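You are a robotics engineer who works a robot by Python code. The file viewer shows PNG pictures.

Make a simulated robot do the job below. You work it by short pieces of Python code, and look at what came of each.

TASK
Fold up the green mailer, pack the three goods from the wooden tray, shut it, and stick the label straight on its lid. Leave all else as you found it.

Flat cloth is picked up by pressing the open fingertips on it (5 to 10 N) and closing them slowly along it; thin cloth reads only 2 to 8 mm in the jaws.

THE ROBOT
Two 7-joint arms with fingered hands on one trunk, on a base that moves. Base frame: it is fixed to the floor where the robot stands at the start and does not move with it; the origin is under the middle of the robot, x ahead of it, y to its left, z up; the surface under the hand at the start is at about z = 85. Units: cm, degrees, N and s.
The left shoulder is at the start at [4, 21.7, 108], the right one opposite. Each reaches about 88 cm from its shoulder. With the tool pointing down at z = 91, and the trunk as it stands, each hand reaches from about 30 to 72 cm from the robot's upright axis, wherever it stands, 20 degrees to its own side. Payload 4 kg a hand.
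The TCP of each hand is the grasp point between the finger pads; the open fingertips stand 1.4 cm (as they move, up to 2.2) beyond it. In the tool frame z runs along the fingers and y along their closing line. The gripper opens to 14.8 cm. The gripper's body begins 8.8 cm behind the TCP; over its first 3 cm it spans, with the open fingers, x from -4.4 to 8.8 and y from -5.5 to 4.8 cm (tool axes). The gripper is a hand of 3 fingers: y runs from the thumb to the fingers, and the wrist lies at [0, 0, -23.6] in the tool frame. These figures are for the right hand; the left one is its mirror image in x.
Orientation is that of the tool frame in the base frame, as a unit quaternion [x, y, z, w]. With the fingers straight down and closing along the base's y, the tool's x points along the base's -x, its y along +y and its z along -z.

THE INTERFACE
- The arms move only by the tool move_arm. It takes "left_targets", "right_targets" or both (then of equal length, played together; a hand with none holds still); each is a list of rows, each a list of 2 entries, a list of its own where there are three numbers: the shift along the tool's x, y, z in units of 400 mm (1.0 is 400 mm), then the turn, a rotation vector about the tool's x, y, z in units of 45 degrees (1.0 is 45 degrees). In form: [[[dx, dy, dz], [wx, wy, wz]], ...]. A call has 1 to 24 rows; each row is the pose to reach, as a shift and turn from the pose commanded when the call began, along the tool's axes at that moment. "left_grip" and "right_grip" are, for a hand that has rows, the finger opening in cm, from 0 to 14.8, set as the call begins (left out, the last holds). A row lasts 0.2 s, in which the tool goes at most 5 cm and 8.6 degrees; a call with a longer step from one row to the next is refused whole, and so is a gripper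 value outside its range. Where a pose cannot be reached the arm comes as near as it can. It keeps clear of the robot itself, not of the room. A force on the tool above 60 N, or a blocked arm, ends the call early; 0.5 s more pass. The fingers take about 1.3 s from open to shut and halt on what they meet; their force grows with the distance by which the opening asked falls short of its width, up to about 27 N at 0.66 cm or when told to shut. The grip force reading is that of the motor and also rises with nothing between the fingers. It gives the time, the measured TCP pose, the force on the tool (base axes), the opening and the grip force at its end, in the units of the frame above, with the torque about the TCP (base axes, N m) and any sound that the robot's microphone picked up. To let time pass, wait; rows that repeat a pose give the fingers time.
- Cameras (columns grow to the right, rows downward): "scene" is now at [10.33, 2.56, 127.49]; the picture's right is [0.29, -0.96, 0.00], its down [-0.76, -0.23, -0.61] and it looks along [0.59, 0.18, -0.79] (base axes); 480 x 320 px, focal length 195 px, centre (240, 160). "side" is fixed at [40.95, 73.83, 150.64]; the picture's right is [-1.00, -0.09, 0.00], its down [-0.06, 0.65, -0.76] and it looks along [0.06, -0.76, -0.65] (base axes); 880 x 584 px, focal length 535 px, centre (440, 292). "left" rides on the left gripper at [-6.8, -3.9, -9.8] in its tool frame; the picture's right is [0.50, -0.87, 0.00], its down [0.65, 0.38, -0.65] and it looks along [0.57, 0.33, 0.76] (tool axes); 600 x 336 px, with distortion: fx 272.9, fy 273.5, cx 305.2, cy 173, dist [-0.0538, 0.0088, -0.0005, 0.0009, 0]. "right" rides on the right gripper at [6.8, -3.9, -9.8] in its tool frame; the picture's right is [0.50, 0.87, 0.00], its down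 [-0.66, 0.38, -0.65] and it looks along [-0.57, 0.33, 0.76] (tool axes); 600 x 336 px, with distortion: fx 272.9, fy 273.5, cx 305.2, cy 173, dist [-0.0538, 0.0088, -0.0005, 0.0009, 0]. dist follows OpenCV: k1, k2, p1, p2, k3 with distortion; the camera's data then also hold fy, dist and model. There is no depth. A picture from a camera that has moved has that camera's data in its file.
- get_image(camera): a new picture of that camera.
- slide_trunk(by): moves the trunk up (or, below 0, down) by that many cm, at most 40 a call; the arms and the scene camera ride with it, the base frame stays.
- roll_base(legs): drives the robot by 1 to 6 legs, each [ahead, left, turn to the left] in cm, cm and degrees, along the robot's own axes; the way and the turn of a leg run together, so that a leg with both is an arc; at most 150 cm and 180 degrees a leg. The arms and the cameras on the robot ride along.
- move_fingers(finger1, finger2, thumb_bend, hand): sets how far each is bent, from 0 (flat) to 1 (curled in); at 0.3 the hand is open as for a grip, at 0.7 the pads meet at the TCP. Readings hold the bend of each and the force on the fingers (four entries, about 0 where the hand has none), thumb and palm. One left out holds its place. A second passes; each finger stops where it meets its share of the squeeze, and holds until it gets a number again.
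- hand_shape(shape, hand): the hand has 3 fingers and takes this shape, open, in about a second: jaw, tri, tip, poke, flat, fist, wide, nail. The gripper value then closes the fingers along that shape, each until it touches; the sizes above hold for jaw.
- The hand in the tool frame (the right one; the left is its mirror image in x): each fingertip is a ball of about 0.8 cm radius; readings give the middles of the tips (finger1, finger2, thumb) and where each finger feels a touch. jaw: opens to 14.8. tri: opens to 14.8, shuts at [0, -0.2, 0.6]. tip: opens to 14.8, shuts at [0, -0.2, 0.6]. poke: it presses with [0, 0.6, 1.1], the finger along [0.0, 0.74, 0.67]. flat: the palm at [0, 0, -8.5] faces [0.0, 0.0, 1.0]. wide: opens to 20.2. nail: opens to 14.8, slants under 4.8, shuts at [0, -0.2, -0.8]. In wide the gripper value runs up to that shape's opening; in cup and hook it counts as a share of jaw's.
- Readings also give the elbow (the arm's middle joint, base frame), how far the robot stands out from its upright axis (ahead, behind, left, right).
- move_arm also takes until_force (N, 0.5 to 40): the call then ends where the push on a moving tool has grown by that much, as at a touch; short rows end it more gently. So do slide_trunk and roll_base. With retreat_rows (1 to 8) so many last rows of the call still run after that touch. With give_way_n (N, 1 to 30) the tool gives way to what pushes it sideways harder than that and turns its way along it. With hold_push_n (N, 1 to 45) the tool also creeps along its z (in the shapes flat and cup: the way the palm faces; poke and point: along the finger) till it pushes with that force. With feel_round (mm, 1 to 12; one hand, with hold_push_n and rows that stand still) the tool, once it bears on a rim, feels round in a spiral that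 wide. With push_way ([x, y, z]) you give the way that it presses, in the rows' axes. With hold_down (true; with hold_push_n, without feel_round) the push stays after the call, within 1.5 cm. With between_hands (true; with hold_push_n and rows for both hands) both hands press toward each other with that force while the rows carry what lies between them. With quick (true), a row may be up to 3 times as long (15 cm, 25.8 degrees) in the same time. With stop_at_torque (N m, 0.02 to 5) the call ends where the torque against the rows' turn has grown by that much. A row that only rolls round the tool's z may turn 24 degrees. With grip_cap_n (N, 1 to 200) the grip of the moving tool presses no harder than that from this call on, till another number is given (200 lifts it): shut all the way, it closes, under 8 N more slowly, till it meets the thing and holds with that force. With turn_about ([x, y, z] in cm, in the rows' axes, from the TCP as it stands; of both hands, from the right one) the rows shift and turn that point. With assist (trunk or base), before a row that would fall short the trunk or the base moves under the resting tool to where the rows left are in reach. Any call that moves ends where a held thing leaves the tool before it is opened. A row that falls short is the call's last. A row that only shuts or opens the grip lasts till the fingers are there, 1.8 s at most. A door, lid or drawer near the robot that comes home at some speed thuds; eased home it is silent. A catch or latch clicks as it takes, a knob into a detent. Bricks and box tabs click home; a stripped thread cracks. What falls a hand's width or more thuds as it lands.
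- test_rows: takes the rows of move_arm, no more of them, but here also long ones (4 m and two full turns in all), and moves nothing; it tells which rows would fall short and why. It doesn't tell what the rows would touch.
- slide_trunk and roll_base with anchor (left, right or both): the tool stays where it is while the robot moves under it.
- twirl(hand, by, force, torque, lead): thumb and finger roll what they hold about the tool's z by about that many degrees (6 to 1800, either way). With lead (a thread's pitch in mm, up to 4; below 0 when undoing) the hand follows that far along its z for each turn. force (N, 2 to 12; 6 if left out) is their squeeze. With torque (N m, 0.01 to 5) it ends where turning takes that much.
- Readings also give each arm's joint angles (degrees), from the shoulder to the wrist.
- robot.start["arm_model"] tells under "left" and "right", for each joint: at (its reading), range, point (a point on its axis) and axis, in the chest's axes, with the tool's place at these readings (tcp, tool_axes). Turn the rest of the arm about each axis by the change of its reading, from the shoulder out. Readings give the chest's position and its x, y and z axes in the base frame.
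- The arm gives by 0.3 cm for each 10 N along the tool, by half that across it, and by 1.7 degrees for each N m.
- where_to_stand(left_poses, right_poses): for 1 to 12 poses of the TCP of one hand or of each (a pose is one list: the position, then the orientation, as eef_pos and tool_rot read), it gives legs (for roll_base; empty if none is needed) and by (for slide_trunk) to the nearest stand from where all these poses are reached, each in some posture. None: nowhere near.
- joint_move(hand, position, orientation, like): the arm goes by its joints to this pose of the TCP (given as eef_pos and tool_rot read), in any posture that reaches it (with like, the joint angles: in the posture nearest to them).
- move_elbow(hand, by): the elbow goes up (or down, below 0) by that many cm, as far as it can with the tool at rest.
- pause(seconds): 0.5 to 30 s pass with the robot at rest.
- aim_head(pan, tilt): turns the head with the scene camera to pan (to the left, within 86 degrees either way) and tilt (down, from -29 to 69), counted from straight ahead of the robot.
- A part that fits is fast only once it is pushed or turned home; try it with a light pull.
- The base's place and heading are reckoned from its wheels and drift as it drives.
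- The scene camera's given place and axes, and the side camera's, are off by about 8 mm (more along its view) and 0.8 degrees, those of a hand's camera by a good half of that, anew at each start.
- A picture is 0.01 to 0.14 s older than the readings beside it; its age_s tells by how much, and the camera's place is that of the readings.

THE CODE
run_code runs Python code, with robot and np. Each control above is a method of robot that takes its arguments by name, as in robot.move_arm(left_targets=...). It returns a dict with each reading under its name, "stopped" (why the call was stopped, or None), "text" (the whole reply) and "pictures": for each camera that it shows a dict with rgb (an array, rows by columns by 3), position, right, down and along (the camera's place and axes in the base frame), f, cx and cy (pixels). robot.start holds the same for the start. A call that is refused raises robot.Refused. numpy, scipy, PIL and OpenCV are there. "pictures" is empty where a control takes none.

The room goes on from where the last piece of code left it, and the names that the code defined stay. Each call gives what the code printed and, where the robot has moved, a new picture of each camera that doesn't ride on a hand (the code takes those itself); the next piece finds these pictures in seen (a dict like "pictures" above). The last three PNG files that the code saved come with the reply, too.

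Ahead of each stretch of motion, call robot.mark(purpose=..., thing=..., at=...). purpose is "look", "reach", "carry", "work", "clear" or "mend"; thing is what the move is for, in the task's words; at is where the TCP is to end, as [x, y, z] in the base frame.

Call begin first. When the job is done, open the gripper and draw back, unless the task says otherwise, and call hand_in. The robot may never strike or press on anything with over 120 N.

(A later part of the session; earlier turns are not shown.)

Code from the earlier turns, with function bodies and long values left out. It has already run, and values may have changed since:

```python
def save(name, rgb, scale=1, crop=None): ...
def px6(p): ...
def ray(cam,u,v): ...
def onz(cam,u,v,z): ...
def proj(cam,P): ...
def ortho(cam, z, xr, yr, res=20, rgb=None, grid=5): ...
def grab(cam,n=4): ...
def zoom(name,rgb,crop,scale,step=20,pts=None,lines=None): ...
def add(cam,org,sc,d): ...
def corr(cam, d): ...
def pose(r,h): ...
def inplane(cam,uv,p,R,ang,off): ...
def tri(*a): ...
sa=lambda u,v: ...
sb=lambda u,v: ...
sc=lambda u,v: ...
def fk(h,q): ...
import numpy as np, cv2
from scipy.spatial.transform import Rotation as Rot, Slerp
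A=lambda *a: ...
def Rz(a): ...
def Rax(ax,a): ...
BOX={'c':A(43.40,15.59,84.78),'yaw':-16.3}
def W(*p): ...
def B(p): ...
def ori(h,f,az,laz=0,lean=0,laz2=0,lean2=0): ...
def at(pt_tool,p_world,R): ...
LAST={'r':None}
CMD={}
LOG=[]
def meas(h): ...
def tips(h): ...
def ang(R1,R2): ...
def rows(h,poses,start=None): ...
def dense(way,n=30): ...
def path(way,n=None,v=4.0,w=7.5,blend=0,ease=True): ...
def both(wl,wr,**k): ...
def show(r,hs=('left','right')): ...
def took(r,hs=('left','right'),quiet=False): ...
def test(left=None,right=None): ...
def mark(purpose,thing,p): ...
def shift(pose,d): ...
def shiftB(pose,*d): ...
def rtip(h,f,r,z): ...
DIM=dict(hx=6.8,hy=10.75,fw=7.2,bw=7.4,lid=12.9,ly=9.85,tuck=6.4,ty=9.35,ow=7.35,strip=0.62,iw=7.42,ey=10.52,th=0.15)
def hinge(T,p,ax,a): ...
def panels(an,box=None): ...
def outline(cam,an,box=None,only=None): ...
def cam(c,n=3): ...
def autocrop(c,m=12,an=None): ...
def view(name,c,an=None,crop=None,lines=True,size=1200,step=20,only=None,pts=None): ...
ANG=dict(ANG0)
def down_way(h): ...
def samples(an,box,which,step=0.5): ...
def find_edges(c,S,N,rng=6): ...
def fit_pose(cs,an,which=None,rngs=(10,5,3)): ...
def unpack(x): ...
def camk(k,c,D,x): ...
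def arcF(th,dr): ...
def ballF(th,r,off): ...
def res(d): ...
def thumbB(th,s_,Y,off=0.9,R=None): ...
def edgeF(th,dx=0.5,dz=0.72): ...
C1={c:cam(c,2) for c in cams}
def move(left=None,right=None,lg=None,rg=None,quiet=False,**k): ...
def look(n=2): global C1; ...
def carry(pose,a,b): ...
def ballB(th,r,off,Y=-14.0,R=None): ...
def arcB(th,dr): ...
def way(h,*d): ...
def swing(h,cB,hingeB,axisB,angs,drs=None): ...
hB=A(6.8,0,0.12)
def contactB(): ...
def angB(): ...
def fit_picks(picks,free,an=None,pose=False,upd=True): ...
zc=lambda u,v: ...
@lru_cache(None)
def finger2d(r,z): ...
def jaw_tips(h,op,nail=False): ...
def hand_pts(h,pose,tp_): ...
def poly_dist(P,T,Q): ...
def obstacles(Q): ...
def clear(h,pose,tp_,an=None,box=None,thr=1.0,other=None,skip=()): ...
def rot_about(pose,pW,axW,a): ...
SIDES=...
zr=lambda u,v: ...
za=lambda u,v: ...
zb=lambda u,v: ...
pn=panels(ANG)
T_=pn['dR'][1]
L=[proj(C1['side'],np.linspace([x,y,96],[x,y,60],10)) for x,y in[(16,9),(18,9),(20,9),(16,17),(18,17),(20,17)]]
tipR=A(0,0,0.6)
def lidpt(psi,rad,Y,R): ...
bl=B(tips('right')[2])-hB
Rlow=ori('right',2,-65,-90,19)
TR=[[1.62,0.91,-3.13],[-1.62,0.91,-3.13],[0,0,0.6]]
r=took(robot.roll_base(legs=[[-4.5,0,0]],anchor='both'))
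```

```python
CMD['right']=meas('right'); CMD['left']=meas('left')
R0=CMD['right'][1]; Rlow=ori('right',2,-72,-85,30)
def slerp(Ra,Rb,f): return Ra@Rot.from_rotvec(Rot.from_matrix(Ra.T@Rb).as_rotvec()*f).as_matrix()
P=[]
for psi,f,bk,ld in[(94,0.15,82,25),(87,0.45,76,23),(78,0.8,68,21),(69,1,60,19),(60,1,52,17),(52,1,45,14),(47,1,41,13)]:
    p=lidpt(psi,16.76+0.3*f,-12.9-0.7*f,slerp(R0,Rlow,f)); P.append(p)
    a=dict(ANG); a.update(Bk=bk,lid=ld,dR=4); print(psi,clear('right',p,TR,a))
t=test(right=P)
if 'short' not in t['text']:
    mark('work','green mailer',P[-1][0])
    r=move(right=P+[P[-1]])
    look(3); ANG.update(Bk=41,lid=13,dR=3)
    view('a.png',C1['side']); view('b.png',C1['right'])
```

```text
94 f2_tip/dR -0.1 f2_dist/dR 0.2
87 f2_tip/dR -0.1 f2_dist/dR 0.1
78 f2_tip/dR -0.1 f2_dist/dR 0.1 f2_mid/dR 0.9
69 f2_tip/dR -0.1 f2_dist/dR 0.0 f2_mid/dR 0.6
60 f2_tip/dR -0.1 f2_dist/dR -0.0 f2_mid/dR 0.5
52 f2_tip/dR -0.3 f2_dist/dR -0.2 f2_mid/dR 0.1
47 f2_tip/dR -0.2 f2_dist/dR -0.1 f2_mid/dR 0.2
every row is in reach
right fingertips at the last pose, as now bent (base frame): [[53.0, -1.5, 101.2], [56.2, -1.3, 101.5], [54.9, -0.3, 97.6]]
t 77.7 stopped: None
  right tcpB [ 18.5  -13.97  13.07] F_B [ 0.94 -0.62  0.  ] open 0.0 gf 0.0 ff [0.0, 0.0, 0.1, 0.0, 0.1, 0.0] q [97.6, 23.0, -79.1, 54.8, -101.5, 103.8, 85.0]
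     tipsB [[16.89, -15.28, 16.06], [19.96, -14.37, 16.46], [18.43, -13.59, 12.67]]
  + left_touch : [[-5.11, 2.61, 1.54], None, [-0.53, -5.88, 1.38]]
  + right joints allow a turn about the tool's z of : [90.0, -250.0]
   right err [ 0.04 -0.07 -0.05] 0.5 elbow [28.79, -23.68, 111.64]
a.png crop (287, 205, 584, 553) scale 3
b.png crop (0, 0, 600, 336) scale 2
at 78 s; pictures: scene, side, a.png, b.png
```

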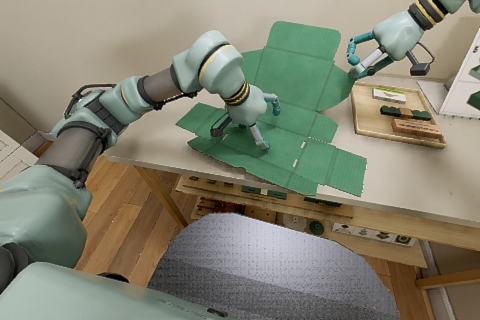

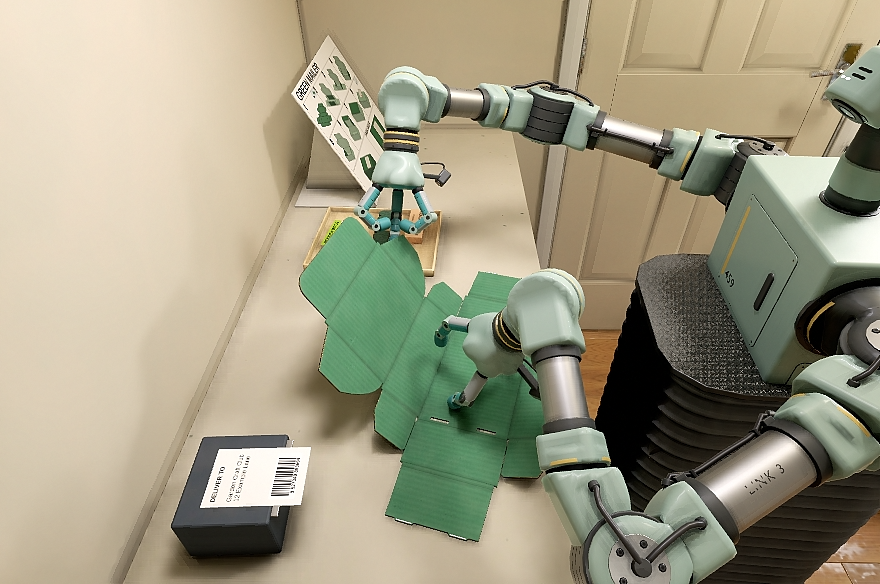

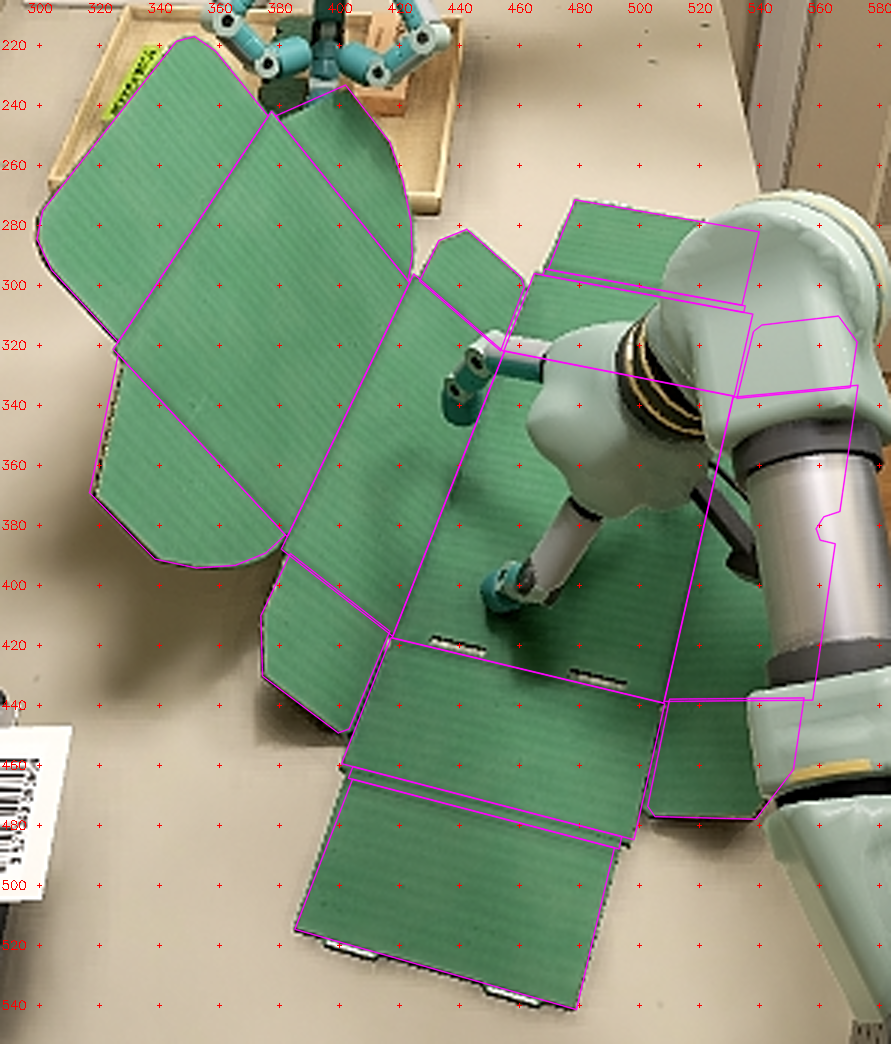

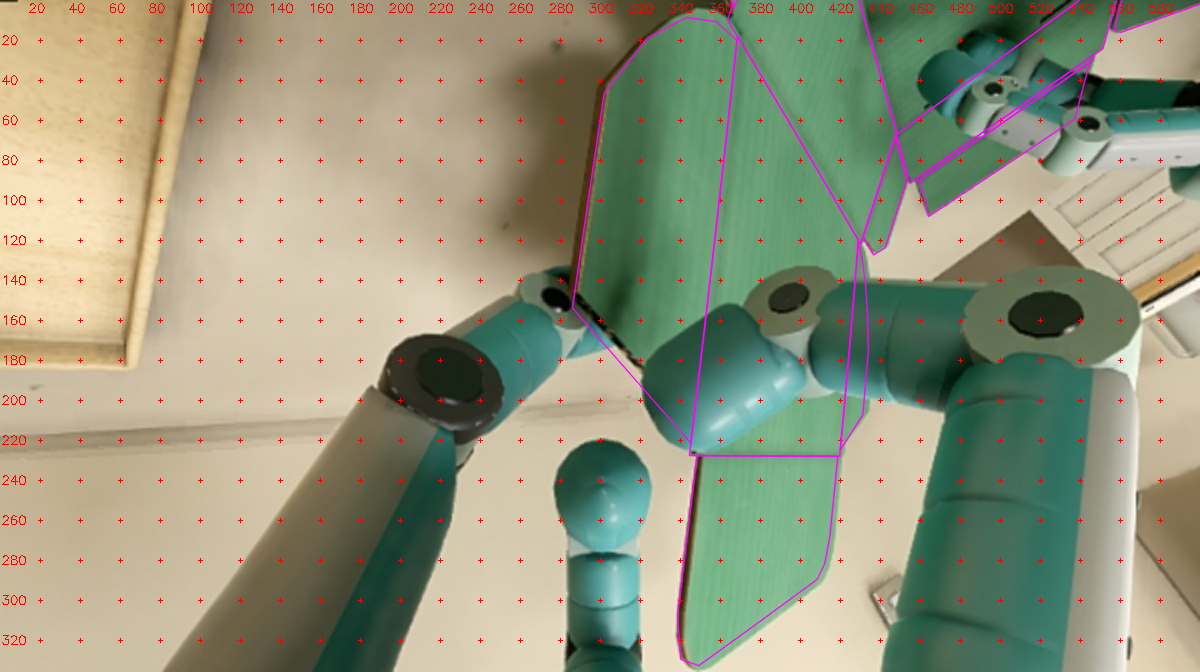

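```python
import os
look(2)
view('side.png',C1['side'],lines=False,crop=(200,100,700,500))
view('scene.png',C1['scene'],lines=True,crop=(0,0,480,320))
view('right.png',C1['right'],lines=True)
print(ANG,BOX,DIM)
import inspect
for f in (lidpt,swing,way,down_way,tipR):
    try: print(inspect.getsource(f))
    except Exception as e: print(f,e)
print(hB,TR)
print({k:v for k,v in LAST.items() if k not in('pictures','text')})
```

```text
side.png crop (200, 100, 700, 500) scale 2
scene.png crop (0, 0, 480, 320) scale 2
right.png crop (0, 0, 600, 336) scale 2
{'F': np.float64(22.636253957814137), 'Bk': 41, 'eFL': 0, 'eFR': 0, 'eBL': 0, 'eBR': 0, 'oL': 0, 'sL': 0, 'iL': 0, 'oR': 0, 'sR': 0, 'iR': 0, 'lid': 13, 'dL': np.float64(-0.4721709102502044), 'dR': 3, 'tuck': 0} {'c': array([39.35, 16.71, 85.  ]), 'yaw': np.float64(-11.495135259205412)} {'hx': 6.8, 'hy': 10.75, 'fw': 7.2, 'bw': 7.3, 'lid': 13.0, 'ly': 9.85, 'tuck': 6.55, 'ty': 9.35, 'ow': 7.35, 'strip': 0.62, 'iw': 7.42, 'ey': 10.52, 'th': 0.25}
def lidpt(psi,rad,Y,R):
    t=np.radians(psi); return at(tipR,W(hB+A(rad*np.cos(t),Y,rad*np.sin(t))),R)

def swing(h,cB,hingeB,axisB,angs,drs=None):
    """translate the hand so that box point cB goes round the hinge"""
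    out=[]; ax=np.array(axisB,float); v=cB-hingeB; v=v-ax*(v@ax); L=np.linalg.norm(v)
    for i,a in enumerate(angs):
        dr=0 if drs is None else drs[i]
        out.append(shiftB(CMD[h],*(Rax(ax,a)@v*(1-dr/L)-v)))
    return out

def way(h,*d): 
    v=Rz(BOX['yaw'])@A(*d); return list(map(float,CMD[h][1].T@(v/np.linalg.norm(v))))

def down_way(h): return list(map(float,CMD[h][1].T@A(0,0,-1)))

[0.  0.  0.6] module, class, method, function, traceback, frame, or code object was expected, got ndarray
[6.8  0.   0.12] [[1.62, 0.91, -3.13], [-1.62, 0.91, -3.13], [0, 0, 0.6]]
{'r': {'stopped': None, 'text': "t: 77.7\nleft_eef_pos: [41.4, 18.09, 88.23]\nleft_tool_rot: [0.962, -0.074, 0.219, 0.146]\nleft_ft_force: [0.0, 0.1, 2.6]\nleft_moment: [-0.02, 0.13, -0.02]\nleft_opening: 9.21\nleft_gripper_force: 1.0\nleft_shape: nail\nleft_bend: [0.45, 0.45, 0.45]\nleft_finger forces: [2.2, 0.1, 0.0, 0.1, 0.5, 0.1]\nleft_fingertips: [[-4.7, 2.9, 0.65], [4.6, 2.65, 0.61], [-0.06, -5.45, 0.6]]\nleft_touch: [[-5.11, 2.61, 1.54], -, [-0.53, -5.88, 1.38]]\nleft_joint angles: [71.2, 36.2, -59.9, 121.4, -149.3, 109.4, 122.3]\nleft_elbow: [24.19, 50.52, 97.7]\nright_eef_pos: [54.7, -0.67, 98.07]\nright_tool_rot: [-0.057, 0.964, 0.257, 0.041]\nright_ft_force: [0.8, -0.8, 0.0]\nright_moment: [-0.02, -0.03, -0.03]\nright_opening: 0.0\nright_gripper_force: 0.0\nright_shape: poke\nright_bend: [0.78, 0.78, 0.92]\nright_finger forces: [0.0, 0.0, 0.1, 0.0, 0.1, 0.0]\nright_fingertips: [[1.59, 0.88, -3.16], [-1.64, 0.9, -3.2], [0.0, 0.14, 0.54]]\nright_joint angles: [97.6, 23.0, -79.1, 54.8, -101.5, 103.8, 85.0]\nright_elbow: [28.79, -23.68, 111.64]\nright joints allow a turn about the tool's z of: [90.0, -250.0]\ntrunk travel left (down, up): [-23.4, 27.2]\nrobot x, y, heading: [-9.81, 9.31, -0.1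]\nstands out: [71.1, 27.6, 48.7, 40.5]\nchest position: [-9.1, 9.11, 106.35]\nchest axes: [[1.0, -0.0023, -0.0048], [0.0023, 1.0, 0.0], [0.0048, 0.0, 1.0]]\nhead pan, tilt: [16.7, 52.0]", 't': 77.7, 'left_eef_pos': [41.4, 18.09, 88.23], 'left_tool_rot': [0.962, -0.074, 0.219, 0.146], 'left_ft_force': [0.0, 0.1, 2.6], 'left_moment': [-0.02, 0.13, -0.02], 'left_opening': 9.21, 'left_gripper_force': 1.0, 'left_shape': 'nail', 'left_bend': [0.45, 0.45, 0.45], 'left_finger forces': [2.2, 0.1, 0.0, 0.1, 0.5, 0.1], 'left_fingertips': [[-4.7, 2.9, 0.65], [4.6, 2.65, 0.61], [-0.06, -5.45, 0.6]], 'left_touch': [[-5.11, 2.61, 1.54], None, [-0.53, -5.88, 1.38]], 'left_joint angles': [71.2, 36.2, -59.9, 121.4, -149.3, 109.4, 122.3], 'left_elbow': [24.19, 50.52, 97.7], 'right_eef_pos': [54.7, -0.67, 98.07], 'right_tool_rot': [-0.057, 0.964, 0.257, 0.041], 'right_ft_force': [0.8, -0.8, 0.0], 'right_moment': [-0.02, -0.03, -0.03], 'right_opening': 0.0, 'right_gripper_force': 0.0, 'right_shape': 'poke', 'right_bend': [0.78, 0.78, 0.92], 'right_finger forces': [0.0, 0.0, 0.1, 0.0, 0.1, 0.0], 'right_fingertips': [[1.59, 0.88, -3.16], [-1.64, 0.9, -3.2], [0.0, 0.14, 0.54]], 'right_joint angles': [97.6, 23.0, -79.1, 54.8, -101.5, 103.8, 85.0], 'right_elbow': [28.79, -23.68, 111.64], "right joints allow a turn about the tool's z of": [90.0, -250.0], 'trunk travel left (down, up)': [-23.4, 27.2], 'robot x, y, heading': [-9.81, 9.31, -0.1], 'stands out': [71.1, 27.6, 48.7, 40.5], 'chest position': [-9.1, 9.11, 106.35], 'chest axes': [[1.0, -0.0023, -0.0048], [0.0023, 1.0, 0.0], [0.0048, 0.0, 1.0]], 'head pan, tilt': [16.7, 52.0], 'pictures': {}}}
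at 78 s; pictures: side.png, scene.png, right.png
```

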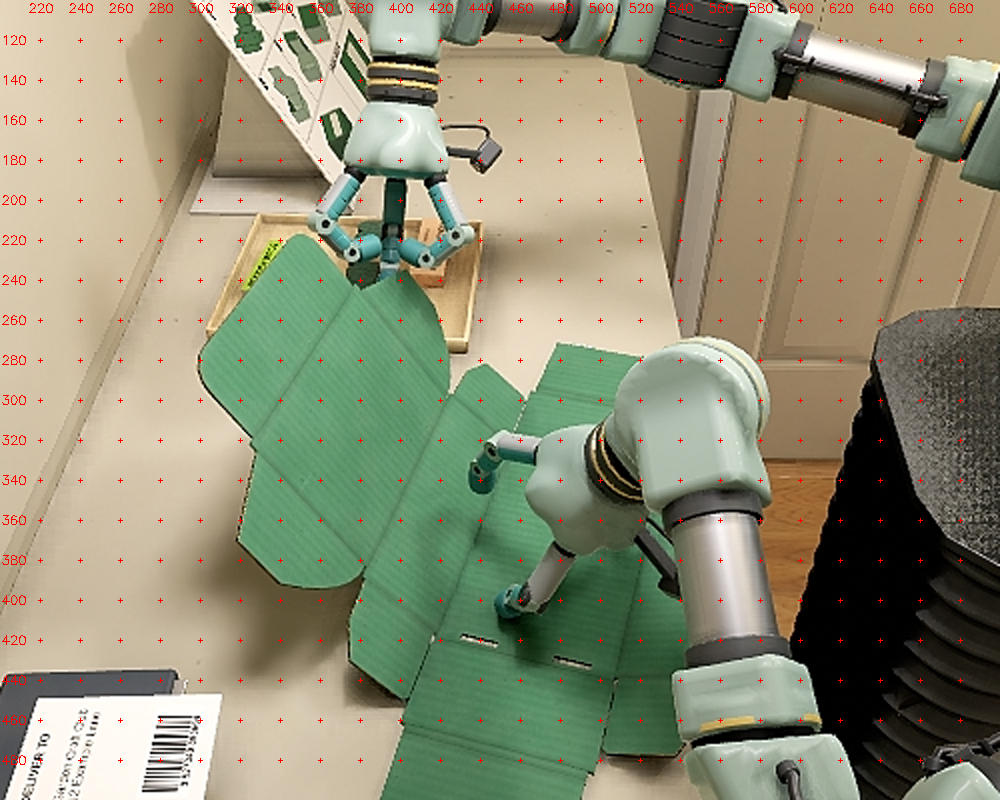

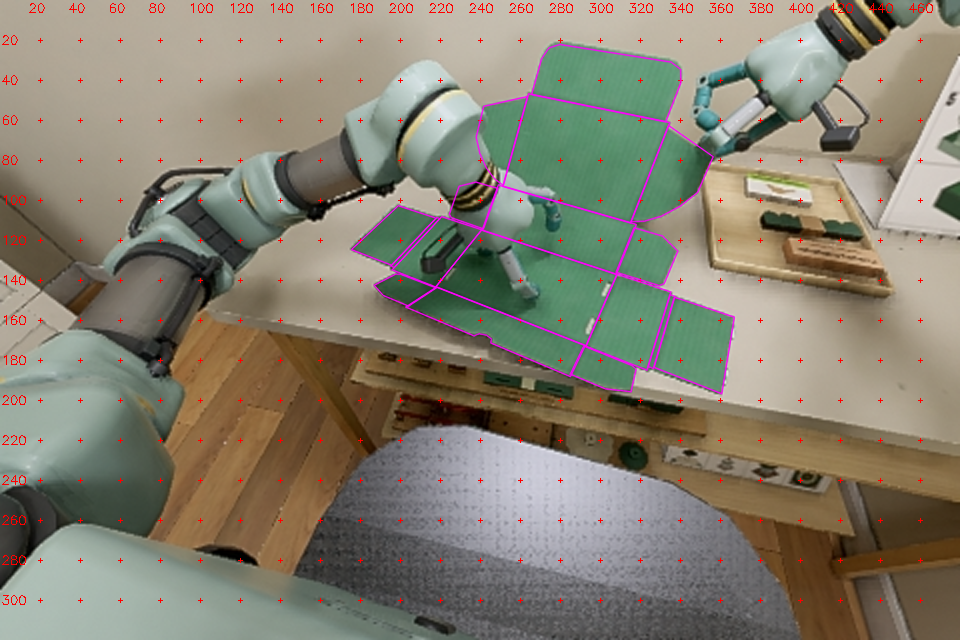

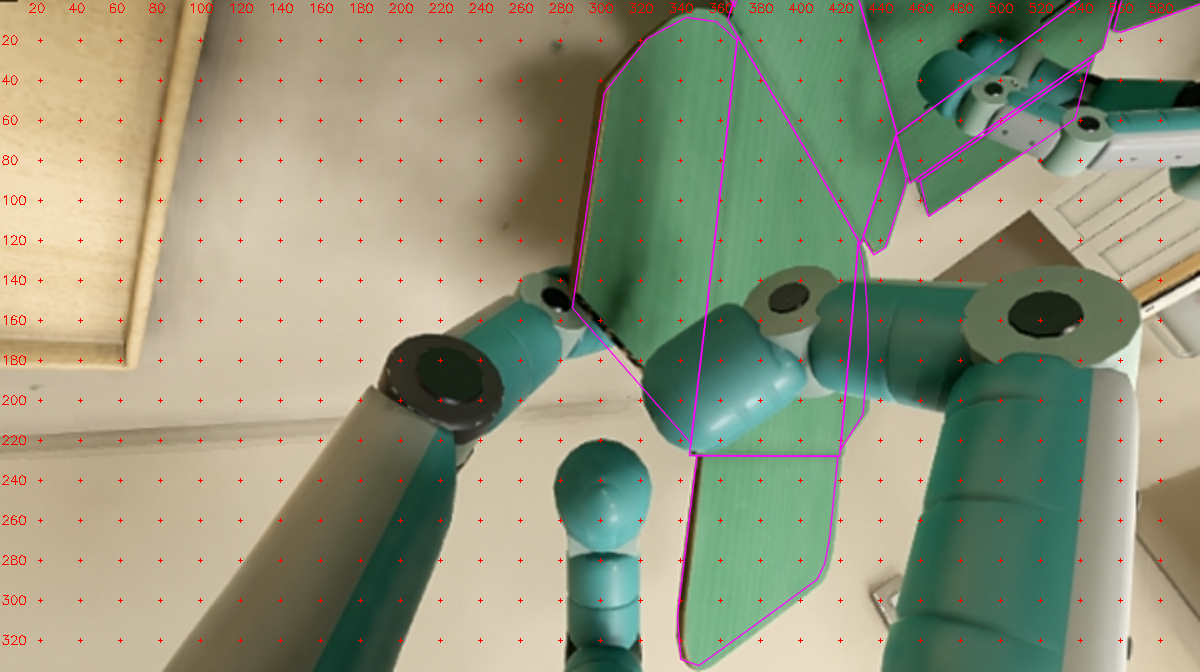

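```python
for l in LOG[-6:]: print(l['t'],l['left_ft_force'],l['left_eef_pos'],l['right_ft_force'],l['right_eef_pos'],l['robot x, y, heading'])
print([B(CMD[h][0]) for h in('left','right')],[B(meas(h)[0]) for h in('left','right')])
SH={'left':A(-5.9,30.7,106.4),'right':A(-5.9,-12.6,106.4)}
def wr(h,pose): return np.linalg.norm(pose[0]+pose[1]@A(0,0,-23.6)-SH[h])
def chain(beta,lam,s,Y,off=0.97):
    b=np.radians(beta); u=A(np.cos(b),0,np.sin(b)); n=A(np.sin(b),0,-np.cos(b))
    if s<=7.3: return hB+u*s+n*off+A(0,Y,0)
    c=np.radians(beta+lam); u2=A(np.cos(c),0,np.sin(c)); n2=A(np.sin(c),0,-np.cos(c))
    return hB+u*7.3+u2*(s-7.3)+n2*off+A(0,Y,0)
RL=ori('left',0,210,-90,6.5); JT=jaw_tips('left',11.0)
mid=(JT[0]+JT[1])/2
PLh=at(mid,W(0,21.8,1.1),RL)
print('left hold',B(PLh[0]),[B(PLh[0]+RL@t).round(2) for t in JT],wr('left',PLh))
OL=hand_pts('left',PLh,JT)
for beta,lam,s,Y,o in [(41,13,17.2,-13.6,(-72,-85,30)),(60,16,16,-13.0,(-66,-75,30)),(75,20,14.5,-12,(-55,-62,32)),(90,20,12.5,-9.5,(-40,-48,34)),(105,18,10,-7,(-30,-40,34)),(120,13,7.0,-5,(-25,-35,30)),(135,13,6.4,-4,(-25,-35,22)),(150,13,6.3,-3,(-25,-35,15)),(168,-10,6.3,-3,(-25,-35,10))]:
    R=ori('right',2,*o); P=at(tipR,W(chain(beta,lam,s,Y)),R); an=dict(ANG,Bk=beta,lid=lam)
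    print(beta,B(P[0]).round(1),'wr %.1f'%wr('right',P),clear('right',P,TR,an,thr=0.8,other=OL),'| L:',clear('left',PLh,JT,an,thr=1.5,skip=('iL','table','sL')))
```

```text
65.7 [-1.2, 0.8, 18.6] [36.28, 17.55, 86.86] [1.9, -0.9, -0.1] [59.13, -1.6, 91.25] [-5.15, 9.14, -0.2]
68.4 [-1.3, 0.4, 18.8] [36.26, 17.54, 86.86] [3.3, -1.8, 0.3] [54.49, -0.83, 98.62] [-5.15, 9.14, -0.2]
71.1 [-0.9, 0.4, 19.0] [36.26, 17.55, 86.86] [1.0, 0.0, 0.3] [44.52, 1.13, 103.64] [-5.15, 9.14, -0.2]
74.0 [-9.4, 4.7, 24.7] [41.32, 18.21, 88.06] [1.0, 0.2, 1.3] [41.47, 3.04, 102.29] [-5.15, 9.14, -0.2]
75.7 [-10.3, 4.6, 22.6] [41.3, 18.16, 88.06] [1.6, -0.9, 0.1] [41.47, 3.03, 102.29] [-9.82, 9.31, -0.1]
77.7 [0.0, 0.1, 2.6] [41.4, 18.09, 88.23] [0.8, -0.8, 0.0] [54.7, -0.67, 98.07] [-9.81, 9.31, -0.1]
[array([1.62, 1.81, 3.06]), array([ 18.46, -13.9 ,  13.12])] [array([1.73, 1.76, 3.23]), array([ 18.5 , -13.97,  13.07])]
left hold [ 0.   24.86  2.05] [array([-5.46, 21.8 ,  1.1 ]), array([ 5.46, 21.8 ,  1.1 ]), array([-0.  , 31.19,  2.17])] 50.44286809824823
41 [ 18.9 -13.9  12.9] wr 60.9 f2_tip/dR 0.3 f2_dist/dR 0.3 f2_mid/dR 0.6 | L: 
60 [ 13.6 -13.3  15.2] wr 58.4 f2_tip/dR 0.2 f0_tip/dR 0.3 f2_dist/dR 0.4 f0_dist/dR 0.6 | L: 
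75 [  9.2 -12.3  14.9] wr 57.1 f0_dist/dR -0.9 f0_tip/dR -0.4 f2_tip/dR 0.1 f2_dist/dR 0.4 | L: 
90 [ 6.2 -9.7 13.1] wr 57.6 f0_mid/dR -1.0 f0_dist/dR -0.9 f2_tip/lid -0.0 f2_tip/dR 0.0 f2_dist/lid 0.3 f2_dist/dR 0.3 f0_prox/dR 0.4 | L: 
105 [ 4.5 -7.2 10.5] wr 58.2 f2_tip/lid -0.1 f0_dist/dR 0.3 f0_mid/dR 0.3 f2_dist/lid 0.3 f0_dist/lid 0.3 f0_mid/lid 0.6 | L: 
120 [ 4.4 -5.2  7.2] wr 58.9 f2_tip/Bk -0.1 f2_tip/lid 0.0 f2_dist/Bk 0.4 f2_dist/lid 0.5 | L: 
135 [ 3.1 -4.1  5.9] wr 57.0 f2_tip/Bk -0.1 f2_dist/Bk 0.3 f2_tip/lid 0.3 f2_dist/lid 0.8 | L: 
150 [ 2.  -3.1  4.7] wr 55.4 f2_tip/Bk -0.1 f2_dist/Bk 0.3 f2_tip/lid 0.4 | L: 
168 [ 0.9 -3.1  3. ] wr 53.8 f2_tip/Bk -0.1 f2_dist/Bk 0.2 f2_tip/lid 0.4 | L:
at 78 s; pictures: none, as the robot has not moved
```

```python
KF=[(41,13,17.4,-13.7,(-72,-85,30)),(56,16,16.5,-13.7,(-66,-68,33)),(72,19,15,-13.0,(-56,-48,39)),(88,20,12.7,-10.5,(-44,-34,44)),(104,18,10,-7.5,(-34,-30,42)),(120,13,7.0,-5,(-28,-32,33)),(135,13,6.3,-3.5,(-25,-35,24)),(150,13,6.2,-2.5,(-25,-35,17)),(168,-10,6.2,-2,(-25,-35,12))]
def kf_pose(k): 
    beta,lam,s,Y,o=k; R=ori('right',2,*o); return at(tipR,W(chain(beta,lam,s,Y)),R)
for k in KF:
    P=kf_pose(k); an=dict(ANG,Bk=k[0],lid=k[1])
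    print(k[0],B(P[0]).round(1),'wr %.1f'%wr('right',P),clear('right',P,TR,an,thr=0.8,other=OL))
PP=path([CMD['right']]+[kf_pose(k) for k in KF[1:]],v=2.2,w=6,blend=1.5); print(len(PP))
t=test(right=PP)
```

```text
41 [ 19.1 -14.   13. ] wr 61.0 f2_tip/dR 0.3 f2_dist/dR 0.3 f2_mid/dR 0.7
56 [ 14.8 -14.   15.1] wr 60.8 f2_tip/dR 0.2 f2_dist/dR 0.4
72 [ 10.1 -13.3  15.2] wr 61.3 f0_dist/dR -0.2 f2_tip/dR 0.2 f0_tip/dR 0.3 f2_dist/dR 0.5
88 [  6.7 -10.7  13.3] wr 62.0 f2_tip/dR -0.0 f0_mid/dR 0.1 f0_dist/dR 0.2 f2_tip/lid 0.2 f2_dist/dR 0.4 f2_dist/lid 0.7
104 [ 4.8 -7.7 10.5] wr 61.5 f2_tip/lid -0.1 f2_dist/lid 0.3
120 [ 4.4 -5.2  7.2] wr 59.9 f2_tip/Bk -0.1 f2_tip/lid 0.0 f2_dist/Bk 0.4 f2_dist/lid 0.5
135 [ 3.2 -3.6  5.8] wr 57.6 f2_tip/Bk -0.1 f2_dist/Bk 0.3 f2_tip/lid 0.4
150 [ 2.1 -2.6  4.6] wr 56.1 f2_tip/Bk -0.1 f2_dist/Bk 0.3 f2_tip/lid 0.5
168 [ 1.  -2.1  2.9] wr 54.8 f2_tip/Bk -0.1 f2_dist/Bk 0.2 f2_tip/lid 0.4
16
every row is in reach
right fingertips at the last pose, as now bent (base frame): [[38.9, 13.2, 91.2], [40.8, 15.8, 91.3], [40.0, 14.6, 87.4]]
at 78 s; pictures: scene, side
```

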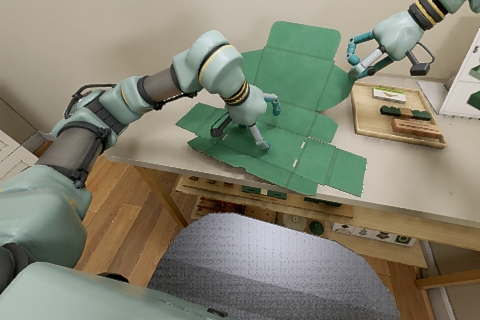

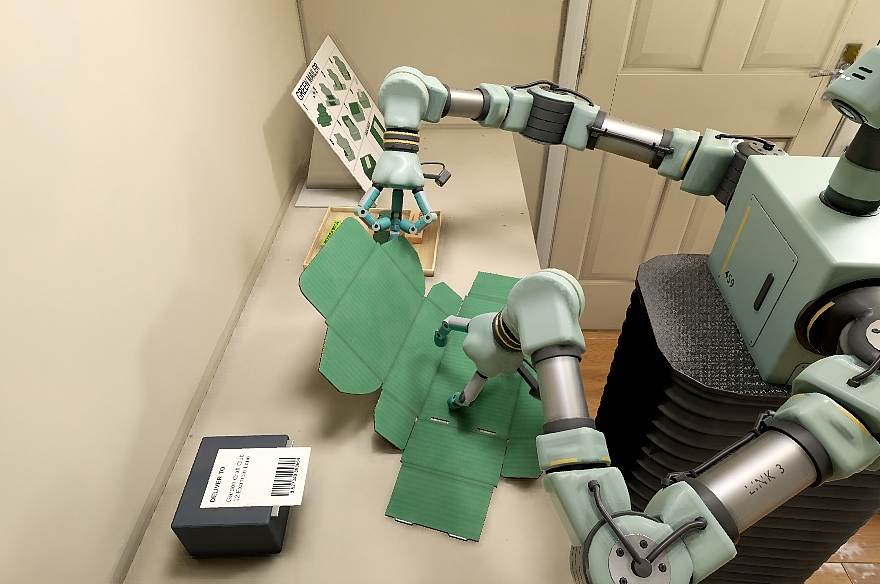

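```python
KF[2]=(72,19,15,-13.3,(-54,-46,40))
CMD['left']=meas('left')
p0=CMD['left']; up=shift(p0,A(0,0,2.2)); over=shift(PLh,A(0,0,3.0)); near=shift(PLh,A(0,0,0.35))
PL=path([p0,up,over,near],v=4.2,w=7.5,blend=1.5)
for P in PL: print(B(P[0]).round(1),clear('left',P,jaw_tips('left',10),thr=0.6))
t=test(left=PL)
if 'short' not in t['text']:
    mark('reach','green mailer',PLh[0])
    move(left=PL[:2],quiet=True); move(left=PL[2:],lg=11.0)
    mark('work','green mailer',PLh[0])
    move(left=[CMD['left']]*4,hold_push_n=28,hold_down=True,push_way=down_way('left'))
```

```text
[1.7 2.3 5.1] 
[1.4 6.  5.4] 
[1.1 9.8 5.3] 
[ 0.8 13.5  5.2] 
[ 0.6 17.3  5.2] 
[ 0.3 21.1  5.1] 
[ 0.  24.6  4.4] 
[ 0.  24.9  2.4] f0_tip/iL 0.3 f1_tip/iL 0.3
every row is in reach
left fingertips at the last pose, as now bent (base frame): [[39.1, 39.3, 86.3], [48.3, 37.6, 86.3], [45.4, 46.4, 87.3]]
t 80.4 stopped: None
  left tcpB [-0.22 24.91  2.19] F_B [ 0.17  0.65 -0.3 ] open 10.88 gf 0.0 ff [0.0, 0.0, 0.0, 0.0, 0.0, 0.0] q [91.3, 47.5, -83.4, 91.9, -138.8, 125.5, 78.1]
     tipsB [[-5.57, 21.94, 1.2], [5.18, 21.84, 1.24], [-0.16, 31.23, 2.36]]
  + left joints allow a turn about the tool's z of : [260.0, -110.0]
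   left err [-0.22  0.04 -0.21] 0.1 elbow [21.53, 55.78, 107.24]
t 81.9 stopped: None
  left tcpB [-0.16 24.71  2.08] F_B [-0.39  4.41 27.7 ] open 10.87 gf 0.2 ff [16.8, 10.2, 0.0, 0.0, 0.1, 0.0] q [90.3, 47.5, -82.4, 90.7, -137.8, 124.5, 77.7]
     tipsB [[-5.67, 21.78, 1.12], [5.21, 21.81, 1.21], [-0.12, 31.04, 2.1]]
  + left_mean force : [0.3, 2.03, 17.96]
  + left_still pressing with : 28
  + left_touch : [[-5.64, 3.67, 1.42], [5.41, 3.64, 1.58], None]
  + right_mean force : [0.22, -0.08, -0.44]
  + left joints allow a turn about the tool's z of : [260.0, -110.0]
   left err [ 0.06 -0.19 -0.11] 1.4 elbow [21.24, 55.88, 107.01]
at 82 s; pictures: scene, side
```

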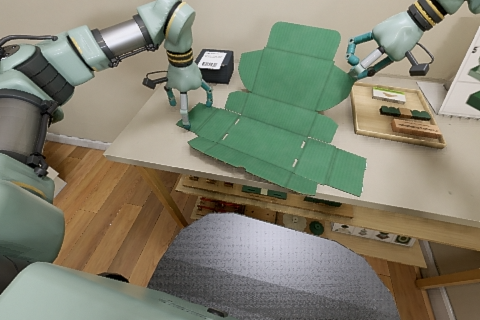

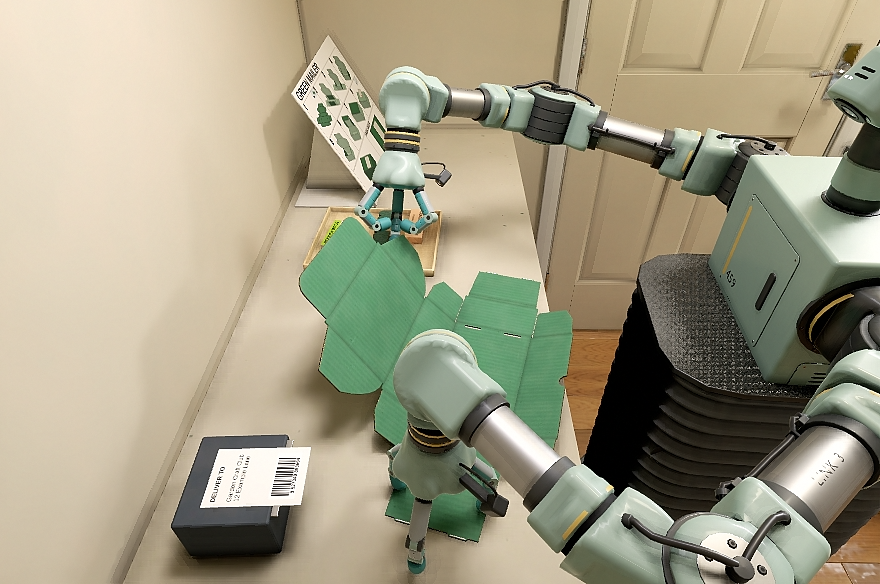

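```python
look(2)
print(fit_pose([C1['side'],C1['scene'],C1['left']],ANG,which=SIDES))
view('left.png',C1['left']); view('scene.png',C1['scene'],crop=(150,10,400,210))
```

```text
fit [ 39.24  16.63 -11.68] n [72, 77, 36] rms 0.87
{'c': array([39.24, 16.63, 85.  ]), 'yaw': np.float64(-11.677892893196068)}
left.png crop (0, 0, 600, 336) scale 2
scene.png crop (150, 10, 400, 210) scale 4
at 82 s; pictures: left.png, scene.png
```

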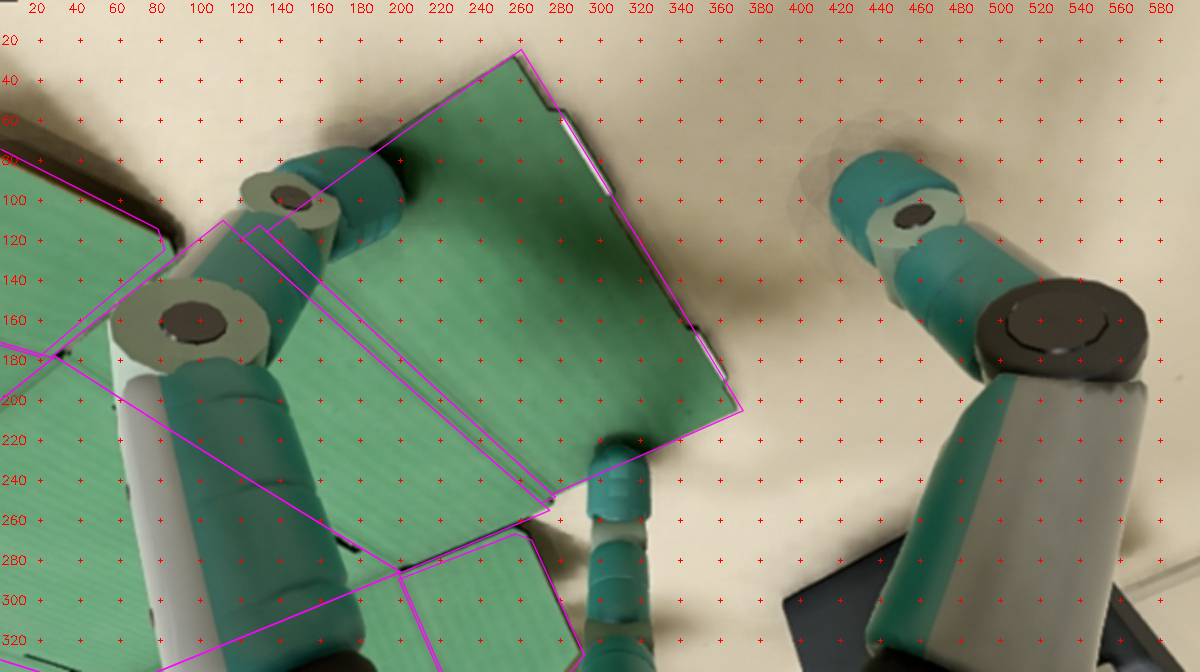

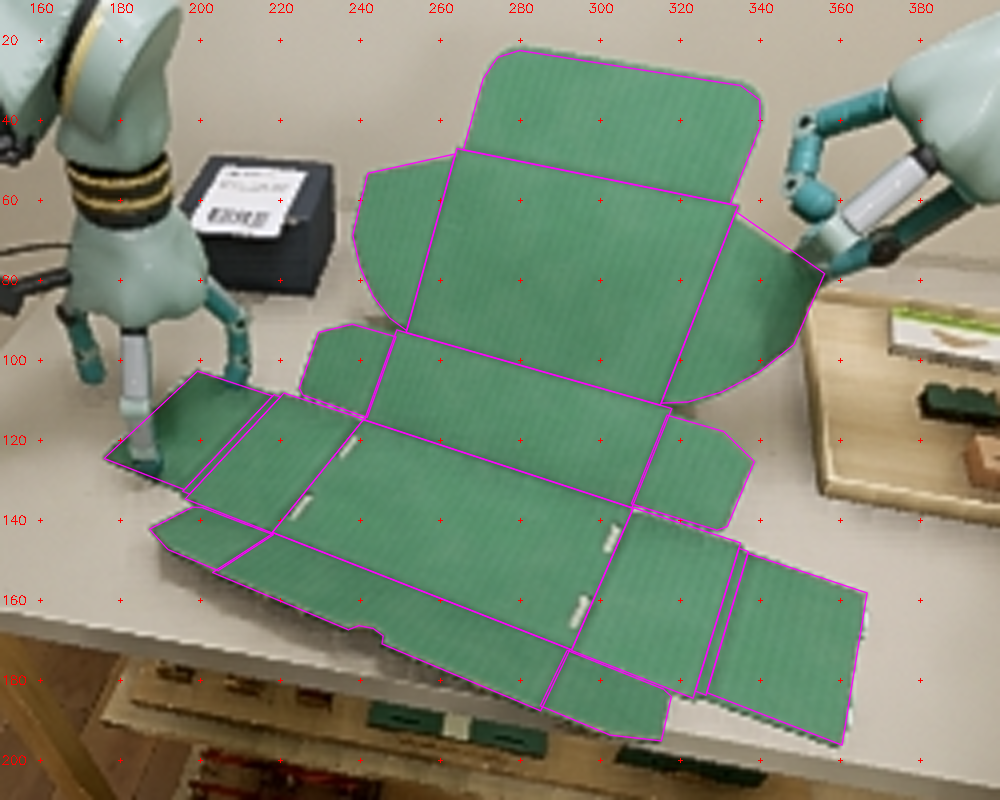

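```python
BOX['c']=A(39.3,16.67,85.0); BOX['yaw']=-11.6
PP=path([CMD['right']]+[kf_pose(k) for k in KF[1:6]],v=2.0,w=5.5,blend=1.5); print(len(PP))
mark('work','green mailer',kf_pose(KF[-1])[0])
r=move(right=PP); show(r,('left',))
look(1); view('right.png',C1['right'],an=dict(ANG,Bk=120,lid=13))
```

```text
13
t 85.1 stopped: None
  right tcpB [ 4.56 -5.22  7.41] F_B [-0.17 -2.18  4.5 ] open 0.0 gf 0.1 ff [0.1, 0.1, 0.0, 0.1, 4.6, 0.0] q [94.0, 10.5, -85.5, 57.2, -95.7, 117.3, 50.2]
     tipsB [[4.59, -7.23, 10.47], [6.16, -4.35, 10.64], [4.04, -5.0, 7.3]]
  + left_still pressing with : 28
  + left_touch : [[-5.5, 3.7, 1.43], [5.49, 3.85, 1.44], None]
  + right_touch : [None, None, [0.49, 0.48, 1.18]]
  + right joints allow a turn about the tool's z of : [120.0, -220.0]
   right err [ 0.15 -0.05  0.24] 0.4 elbow [30.9, -16.1, 109.06]
t 85.1 stopped: None
  left tcpB [-0.26 24.85  2.14] F_B [-0.39  6.35 28.7 ] open 11.1 gf 0.0 ff [18.4, 10.2, 0.0, 0.1, 0.0, 0.0] q [90.4, 47.5, -82.6, 90.5, -137.7, 124.6, 77.3]
     tipsB [[-5.68, 21.73, 1.27], [5.27, 21.74, 1.29], [-0.21, 31.18, 2.14]]
  + left_still pressing with : 28
  + left_touch : [[-5.5, 3.7, 1.43], [5.49, 3.85, 1.44], None]
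  + right_touch : [None, None, [0.49, 0.48, 1.18]]
  + right joints allow a turn about the tool's z of : [120.0, -220.0]
right.png crop (0, 0, 600, 336) scale 2
at 85 s; pictures: scene, side, right.png
```

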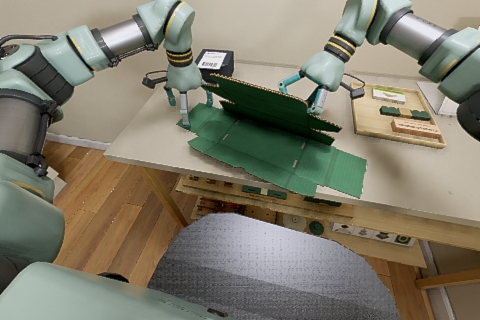

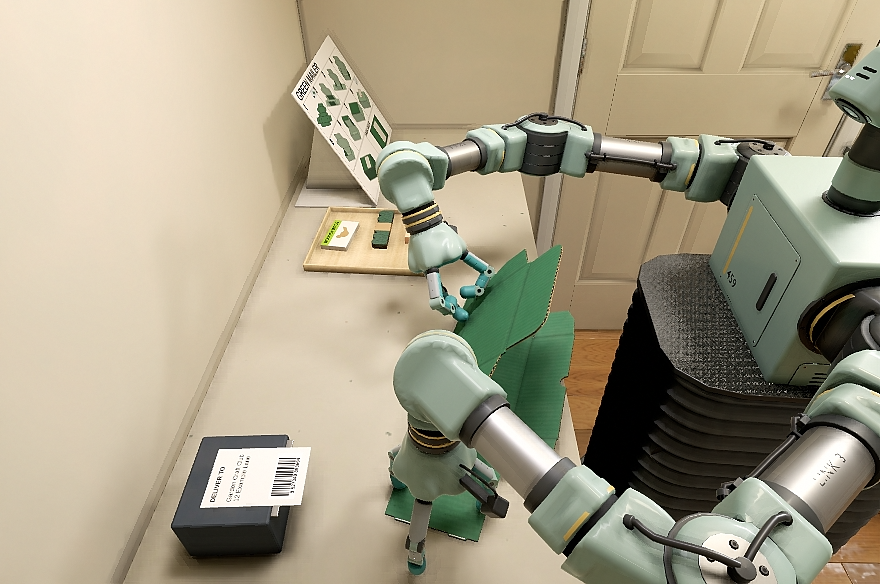

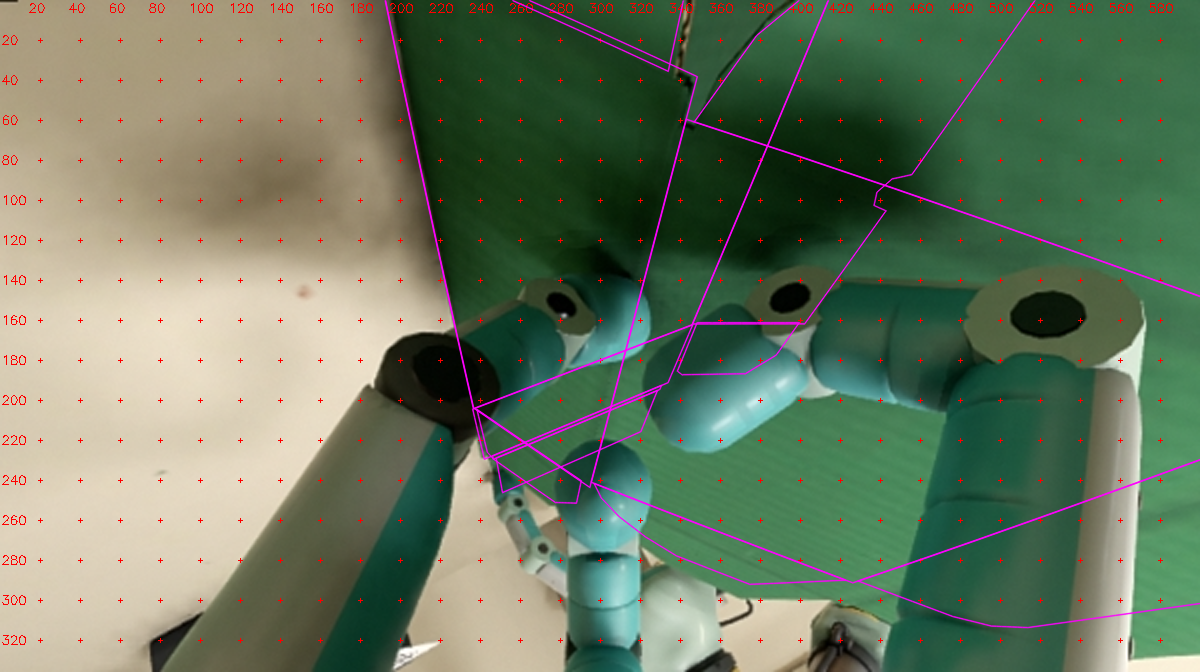

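```python
PP=path([CMD['right']]+[kf_pose(k) for k in KF[6:]],v=1.0,w=4,blend=0.8); print(len(PP))
r=move(right=PP); show(r,('left',))
look(1); view('right.png',C1['right'],an=dict(ANG,Bk=167,lid=0)); view('scene.png',C1['scene'],crop=(150,40,400,240),an=dict(ANG,Bk=167,lid=0,F=15))
```

```text
8
t 87.4 stopped: None
  right tcpB [ 1.6  -2.39  4.03] F_B [11.91 -8.27 20.7 ] open 0.0 gf 0.0 ff [0.1, 0.1, 0.1, 0.1, 24.3, 0.0] q [96.0, 7.7, -88.7, 77.0, -108.5, 106.4, 72.4]
     tipsB [[0.61, -3.9, 7.22], [2.01, -0.93, 7.41], [1.41, -2.24, 3.62]]
  + left_still pressing with : 28
  + left_touch : [[-5.54, 3.38, 1.52], [5.54, 4.16, 1.42], None]
  + right_touch : [None, None, [0.44, 0.43, 1.2]]
  + right joints allow a turn about the tool's z of : [120.0, -240.0]
   right err [ 0.56 -0.31  1.09] 0.7 elbow [30.54, -14.42, 110.47]
t 87.4 stopped: None
  left tcpB [-0.14 24.67  2.02] F_B [-1.94  4.5  26.8 ] open 11.04 gf 0.1 ff [17.5, 9.6, 0.0, 0.0, 0.1, 0.1] q [90.4, 47.4, -82.8, 90.6, -137.5, 124.5, 76.5]
     tipsB [[-5.71, 22.06, 1.2], [5.14, 21.18, 1.09], [0.02, 31.0, 2.04]]
  + left_still pressing with : 28
  + left_touch : [[-5.54, 3.38, 1.52], [5.54, 4.16, 1.42], None]
  + right_touch : [None, None, [0.44, 0.43, 1.2]]
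  + right joints allow a turn about the tool's z of : [120.0, -240.0]
right.png crop (0, 0, 600, 336) scale 2
scene.png crop (150, 40, 400, 240) scale 4
at 89 s; pictures: scene, side, right.png, scene.png
```

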